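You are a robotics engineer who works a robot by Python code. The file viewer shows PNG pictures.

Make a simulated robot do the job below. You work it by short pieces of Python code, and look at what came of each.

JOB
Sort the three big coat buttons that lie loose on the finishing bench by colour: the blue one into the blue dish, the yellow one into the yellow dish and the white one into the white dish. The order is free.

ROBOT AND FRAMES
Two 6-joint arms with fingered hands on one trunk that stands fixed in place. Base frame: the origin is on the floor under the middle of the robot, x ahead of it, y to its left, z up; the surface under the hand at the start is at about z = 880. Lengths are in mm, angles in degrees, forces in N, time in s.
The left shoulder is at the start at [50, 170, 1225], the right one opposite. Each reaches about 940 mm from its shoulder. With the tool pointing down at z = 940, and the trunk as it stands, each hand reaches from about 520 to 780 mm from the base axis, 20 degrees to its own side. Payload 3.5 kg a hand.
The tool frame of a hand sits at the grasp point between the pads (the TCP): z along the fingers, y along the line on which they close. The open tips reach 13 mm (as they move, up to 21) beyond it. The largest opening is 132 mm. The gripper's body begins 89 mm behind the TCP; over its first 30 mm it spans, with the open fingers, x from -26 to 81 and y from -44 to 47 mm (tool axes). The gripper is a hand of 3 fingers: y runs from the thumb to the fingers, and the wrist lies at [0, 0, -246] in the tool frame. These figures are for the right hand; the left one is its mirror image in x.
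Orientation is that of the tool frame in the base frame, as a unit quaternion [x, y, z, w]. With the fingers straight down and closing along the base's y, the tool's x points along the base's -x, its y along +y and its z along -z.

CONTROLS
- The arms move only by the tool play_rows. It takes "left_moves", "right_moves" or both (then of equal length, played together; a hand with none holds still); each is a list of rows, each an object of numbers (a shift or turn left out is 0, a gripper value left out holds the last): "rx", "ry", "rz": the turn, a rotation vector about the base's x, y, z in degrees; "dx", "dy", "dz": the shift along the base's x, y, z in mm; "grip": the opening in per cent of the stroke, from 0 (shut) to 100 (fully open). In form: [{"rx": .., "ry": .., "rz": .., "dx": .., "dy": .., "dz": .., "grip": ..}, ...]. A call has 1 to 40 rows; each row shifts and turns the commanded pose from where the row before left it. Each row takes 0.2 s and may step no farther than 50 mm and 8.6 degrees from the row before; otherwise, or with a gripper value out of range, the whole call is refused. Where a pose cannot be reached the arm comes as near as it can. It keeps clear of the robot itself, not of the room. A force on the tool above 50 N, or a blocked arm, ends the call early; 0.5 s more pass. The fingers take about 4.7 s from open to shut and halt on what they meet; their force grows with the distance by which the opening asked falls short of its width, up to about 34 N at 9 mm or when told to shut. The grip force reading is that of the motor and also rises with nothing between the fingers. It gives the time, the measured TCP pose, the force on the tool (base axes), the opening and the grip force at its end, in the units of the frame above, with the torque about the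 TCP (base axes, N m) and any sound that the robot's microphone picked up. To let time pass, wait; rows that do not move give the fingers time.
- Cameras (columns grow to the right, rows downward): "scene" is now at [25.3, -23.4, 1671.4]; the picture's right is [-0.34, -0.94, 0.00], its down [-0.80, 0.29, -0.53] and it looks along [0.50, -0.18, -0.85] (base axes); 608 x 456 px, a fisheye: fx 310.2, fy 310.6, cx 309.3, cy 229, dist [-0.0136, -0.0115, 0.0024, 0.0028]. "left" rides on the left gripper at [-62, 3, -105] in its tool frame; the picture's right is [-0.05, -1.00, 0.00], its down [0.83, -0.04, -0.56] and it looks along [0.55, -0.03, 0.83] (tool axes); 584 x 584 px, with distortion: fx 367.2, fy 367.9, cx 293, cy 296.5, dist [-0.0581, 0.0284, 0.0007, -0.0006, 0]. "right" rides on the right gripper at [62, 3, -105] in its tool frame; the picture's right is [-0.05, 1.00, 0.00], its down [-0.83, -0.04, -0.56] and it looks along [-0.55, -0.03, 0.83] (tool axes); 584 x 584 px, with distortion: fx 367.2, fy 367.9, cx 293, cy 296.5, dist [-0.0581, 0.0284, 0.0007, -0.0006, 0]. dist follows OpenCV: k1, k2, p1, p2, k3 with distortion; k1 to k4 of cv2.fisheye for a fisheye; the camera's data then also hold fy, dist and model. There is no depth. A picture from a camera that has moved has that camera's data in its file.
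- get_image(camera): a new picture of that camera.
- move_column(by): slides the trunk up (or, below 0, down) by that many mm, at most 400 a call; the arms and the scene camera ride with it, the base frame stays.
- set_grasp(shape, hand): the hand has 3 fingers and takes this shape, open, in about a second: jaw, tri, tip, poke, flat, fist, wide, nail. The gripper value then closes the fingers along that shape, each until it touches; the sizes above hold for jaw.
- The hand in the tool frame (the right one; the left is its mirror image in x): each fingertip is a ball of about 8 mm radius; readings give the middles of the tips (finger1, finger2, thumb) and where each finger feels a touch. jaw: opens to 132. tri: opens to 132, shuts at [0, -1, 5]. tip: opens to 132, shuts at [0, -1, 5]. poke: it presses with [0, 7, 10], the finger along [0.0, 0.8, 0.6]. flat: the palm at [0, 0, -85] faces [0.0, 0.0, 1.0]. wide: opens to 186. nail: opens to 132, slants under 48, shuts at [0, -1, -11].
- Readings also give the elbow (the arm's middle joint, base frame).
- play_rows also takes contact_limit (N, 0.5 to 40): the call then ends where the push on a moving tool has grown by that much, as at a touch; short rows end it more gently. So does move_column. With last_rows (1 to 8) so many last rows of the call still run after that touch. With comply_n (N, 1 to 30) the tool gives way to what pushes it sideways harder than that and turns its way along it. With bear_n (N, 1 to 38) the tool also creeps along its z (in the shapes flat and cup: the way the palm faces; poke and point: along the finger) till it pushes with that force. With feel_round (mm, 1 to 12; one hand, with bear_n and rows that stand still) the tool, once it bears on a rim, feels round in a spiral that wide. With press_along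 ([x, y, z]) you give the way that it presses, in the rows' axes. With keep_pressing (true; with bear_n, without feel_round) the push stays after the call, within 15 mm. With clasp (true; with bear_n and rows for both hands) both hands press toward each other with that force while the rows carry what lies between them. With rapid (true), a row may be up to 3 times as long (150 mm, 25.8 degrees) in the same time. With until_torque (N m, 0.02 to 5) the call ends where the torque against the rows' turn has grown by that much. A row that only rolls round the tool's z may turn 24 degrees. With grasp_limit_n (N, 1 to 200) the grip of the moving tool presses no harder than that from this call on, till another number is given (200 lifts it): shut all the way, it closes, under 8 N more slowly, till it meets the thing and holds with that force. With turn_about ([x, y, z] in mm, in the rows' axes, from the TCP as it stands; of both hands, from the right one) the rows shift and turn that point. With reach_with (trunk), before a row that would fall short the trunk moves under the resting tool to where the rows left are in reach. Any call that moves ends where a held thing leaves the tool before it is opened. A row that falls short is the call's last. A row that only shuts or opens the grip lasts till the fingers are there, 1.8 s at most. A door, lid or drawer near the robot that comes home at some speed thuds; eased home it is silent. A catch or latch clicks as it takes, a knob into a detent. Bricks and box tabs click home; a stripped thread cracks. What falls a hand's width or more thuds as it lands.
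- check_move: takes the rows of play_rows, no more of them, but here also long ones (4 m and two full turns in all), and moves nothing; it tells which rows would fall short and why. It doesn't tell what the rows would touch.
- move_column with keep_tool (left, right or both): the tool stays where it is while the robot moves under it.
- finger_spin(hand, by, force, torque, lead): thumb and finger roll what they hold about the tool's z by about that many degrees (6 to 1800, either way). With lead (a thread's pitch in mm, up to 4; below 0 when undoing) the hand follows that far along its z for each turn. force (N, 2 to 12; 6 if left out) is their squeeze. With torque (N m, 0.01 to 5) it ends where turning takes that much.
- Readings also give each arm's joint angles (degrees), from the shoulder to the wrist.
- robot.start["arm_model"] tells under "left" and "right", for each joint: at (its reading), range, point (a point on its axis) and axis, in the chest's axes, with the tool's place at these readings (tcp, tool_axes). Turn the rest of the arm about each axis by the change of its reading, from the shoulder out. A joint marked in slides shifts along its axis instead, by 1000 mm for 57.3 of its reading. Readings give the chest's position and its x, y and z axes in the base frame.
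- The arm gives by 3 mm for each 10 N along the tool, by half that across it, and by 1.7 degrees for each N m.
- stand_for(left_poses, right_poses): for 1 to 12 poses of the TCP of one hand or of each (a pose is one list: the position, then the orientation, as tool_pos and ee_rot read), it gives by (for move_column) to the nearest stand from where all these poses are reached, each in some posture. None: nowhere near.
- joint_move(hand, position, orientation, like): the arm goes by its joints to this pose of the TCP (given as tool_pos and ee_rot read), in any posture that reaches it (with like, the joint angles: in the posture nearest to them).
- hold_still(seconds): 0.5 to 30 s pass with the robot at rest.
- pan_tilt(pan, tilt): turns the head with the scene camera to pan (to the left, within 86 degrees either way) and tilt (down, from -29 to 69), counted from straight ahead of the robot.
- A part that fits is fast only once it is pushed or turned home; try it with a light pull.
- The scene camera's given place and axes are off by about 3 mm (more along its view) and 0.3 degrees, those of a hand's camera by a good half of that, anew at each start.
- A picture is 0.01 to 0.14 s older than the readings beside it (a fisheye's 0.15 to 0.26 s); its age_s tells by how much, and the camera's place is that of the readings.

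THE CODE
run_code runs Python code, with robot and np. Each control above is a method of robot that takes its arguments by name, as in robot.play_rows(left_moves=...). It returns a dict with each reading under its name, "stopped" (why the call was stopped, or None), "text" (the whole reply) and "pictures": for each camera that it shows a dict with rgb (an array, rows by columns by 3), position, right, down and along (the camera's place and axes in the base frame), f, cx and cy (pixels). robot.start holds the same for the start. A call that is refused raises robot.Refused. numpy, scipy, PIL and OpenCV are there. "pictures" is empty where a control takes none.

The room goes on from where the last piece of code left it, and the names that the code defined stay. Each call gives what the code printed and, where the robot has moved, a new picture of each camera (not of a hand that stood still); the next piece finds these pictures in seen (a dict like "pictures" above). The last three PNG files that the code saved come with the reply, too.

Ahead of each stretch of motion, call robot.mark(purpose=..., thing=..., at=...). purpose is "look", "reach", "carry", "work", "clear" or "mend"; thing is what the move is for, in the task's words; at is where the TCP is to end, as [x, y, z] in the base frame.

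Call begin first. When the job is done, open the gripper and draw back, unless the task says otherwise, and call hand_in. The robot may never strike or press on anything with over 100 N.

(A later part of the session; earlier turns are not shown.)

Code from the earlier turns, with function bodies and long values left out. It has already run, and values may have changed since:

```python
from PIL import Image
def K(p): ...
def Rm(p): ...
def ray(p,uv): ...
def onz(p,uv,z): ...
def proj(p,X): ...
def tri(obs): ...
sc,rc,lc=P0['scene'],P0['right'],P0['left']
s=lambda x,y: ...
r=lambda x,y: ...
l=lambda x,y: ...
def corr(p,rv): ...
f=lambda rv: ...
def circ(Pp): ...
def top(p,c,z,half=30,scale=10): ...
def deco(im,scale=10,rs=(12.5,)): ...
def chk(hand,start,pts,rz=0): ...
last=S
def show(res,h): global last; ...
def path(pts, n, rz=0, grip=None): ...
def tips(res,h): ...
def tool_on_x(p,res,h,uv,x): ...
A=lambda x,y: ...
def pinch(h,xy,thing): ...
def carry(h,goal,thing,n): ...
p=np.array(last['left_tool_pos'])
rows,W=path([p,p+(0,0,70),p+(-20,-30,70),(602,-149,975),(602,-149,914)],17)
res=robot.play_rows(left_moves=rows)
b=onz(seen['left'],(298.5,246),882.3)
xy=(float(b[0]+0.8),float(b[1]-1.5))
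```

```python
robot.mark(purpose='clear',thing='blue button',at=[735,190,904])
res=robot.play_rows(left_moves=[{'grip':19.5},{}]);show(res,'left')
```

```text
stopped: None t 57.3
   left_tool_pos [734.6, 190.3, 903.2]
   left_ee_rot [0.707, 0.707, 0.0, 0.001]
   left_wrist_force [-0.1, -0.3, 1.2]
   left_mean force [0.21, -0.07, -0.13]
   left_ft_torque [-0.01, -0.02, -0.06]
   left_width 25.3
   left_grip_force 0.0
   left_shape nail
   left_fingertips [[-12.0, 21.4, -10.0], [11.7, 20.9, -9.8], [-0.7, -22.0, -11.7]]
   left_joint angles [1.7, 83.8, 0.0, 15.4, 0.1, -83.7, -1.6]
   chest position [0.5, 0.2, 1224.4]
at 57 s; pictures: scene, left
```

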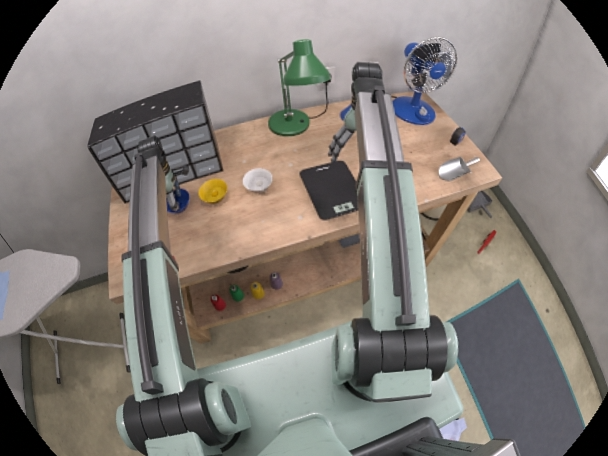

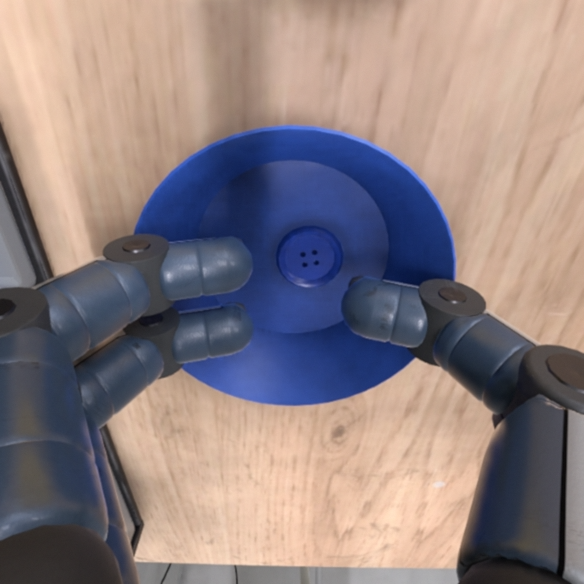

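```python
robot.mark(purpose='clear',thing='blue button',at=[570,240,1090])
p=np.array(last['left_tool_pos'])
rows,W=path([p,p+(0,0,60),p+(-20,0,110),(570,240,1090)],17)
for row,w_ in zip(rows,W[:-1]):
    if w_[0]<722: row['grip']=100
res=robot.play_rows(left_moves=rows);show(res,'left')
s9=robot.get_image(camera='scene')['pictures']['scene']
a=Image.fromarray(s9['rgb']).crop((145,155,305,245)).resize((1120,630),Image.BICUBIC)
b_=Image.fromarray(sc['rgb']).crop((145,155,305,245)).resize((1120,630),Image.BICUBIC)
Image.fromarray(np.vstack([np.array(b_),np.array(a)])).save('cmp.png')
```

```text
stopped: None t 61.1
   left_tool_pos [569.4, 239.7, 1091.1]
   left_ee_rot [0.707, 0.707, 0.001, 0.001]
   left_wrist_force [0.1, -0.6, -0.4]
   left_ft_torque [0.03, -0.03, 0.01]
   left_width 131.5
   left_grip_force 0.1
   left_shape nail
   left_fingertips [[-12.3, 74.6, 5.5], [12.5, 74.0, 5.0], [-0.8, -76.4, 4.0]]
   left_joint angles [7.7, 102.1, 0.0, 6.6, 0.2, -101.9, -7.6]
   chest position [0.2, 0.3, 1224.4]
at 61 s; pictures: scene, left, cmp.png
```

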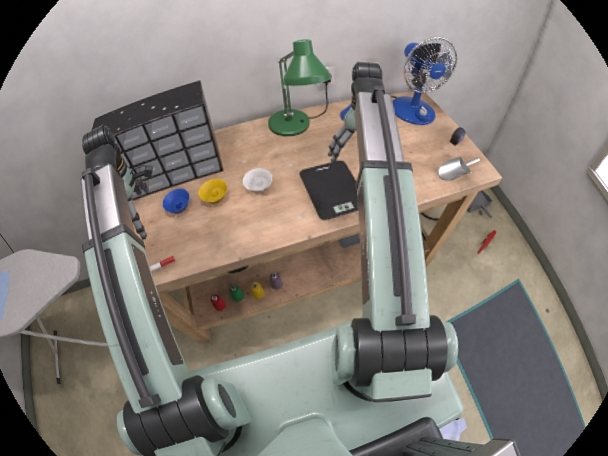

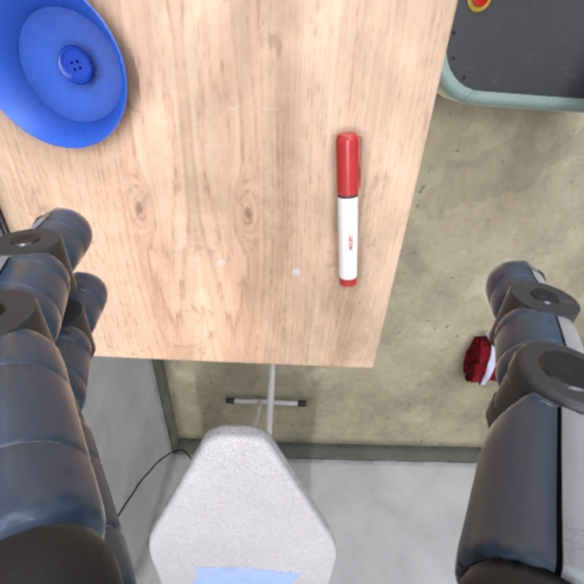

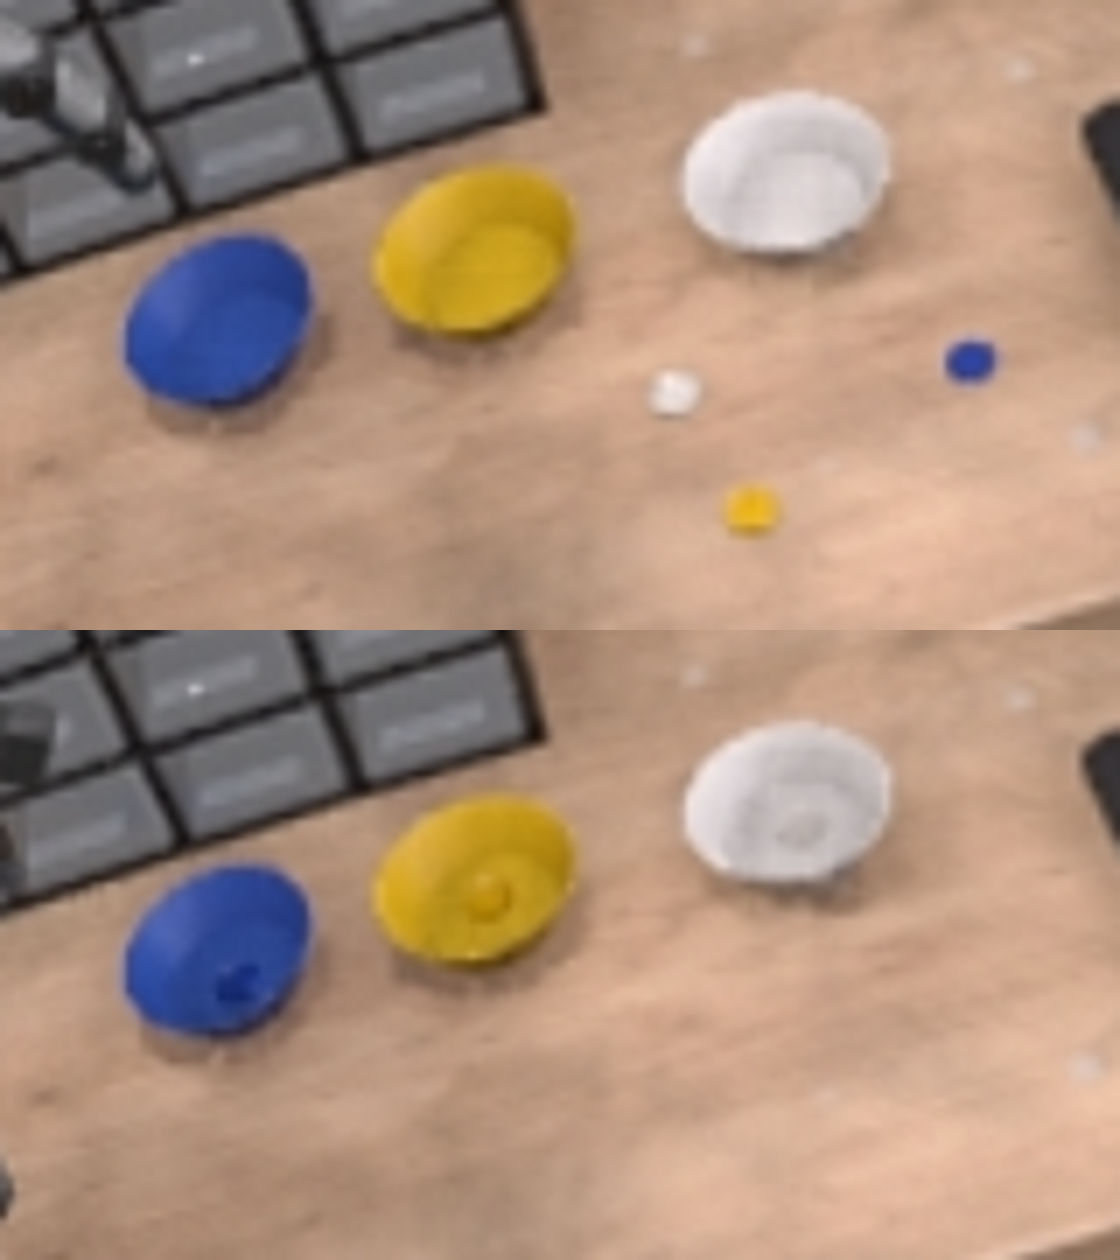

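Request:
hand_in()

```text
Handed in.
```

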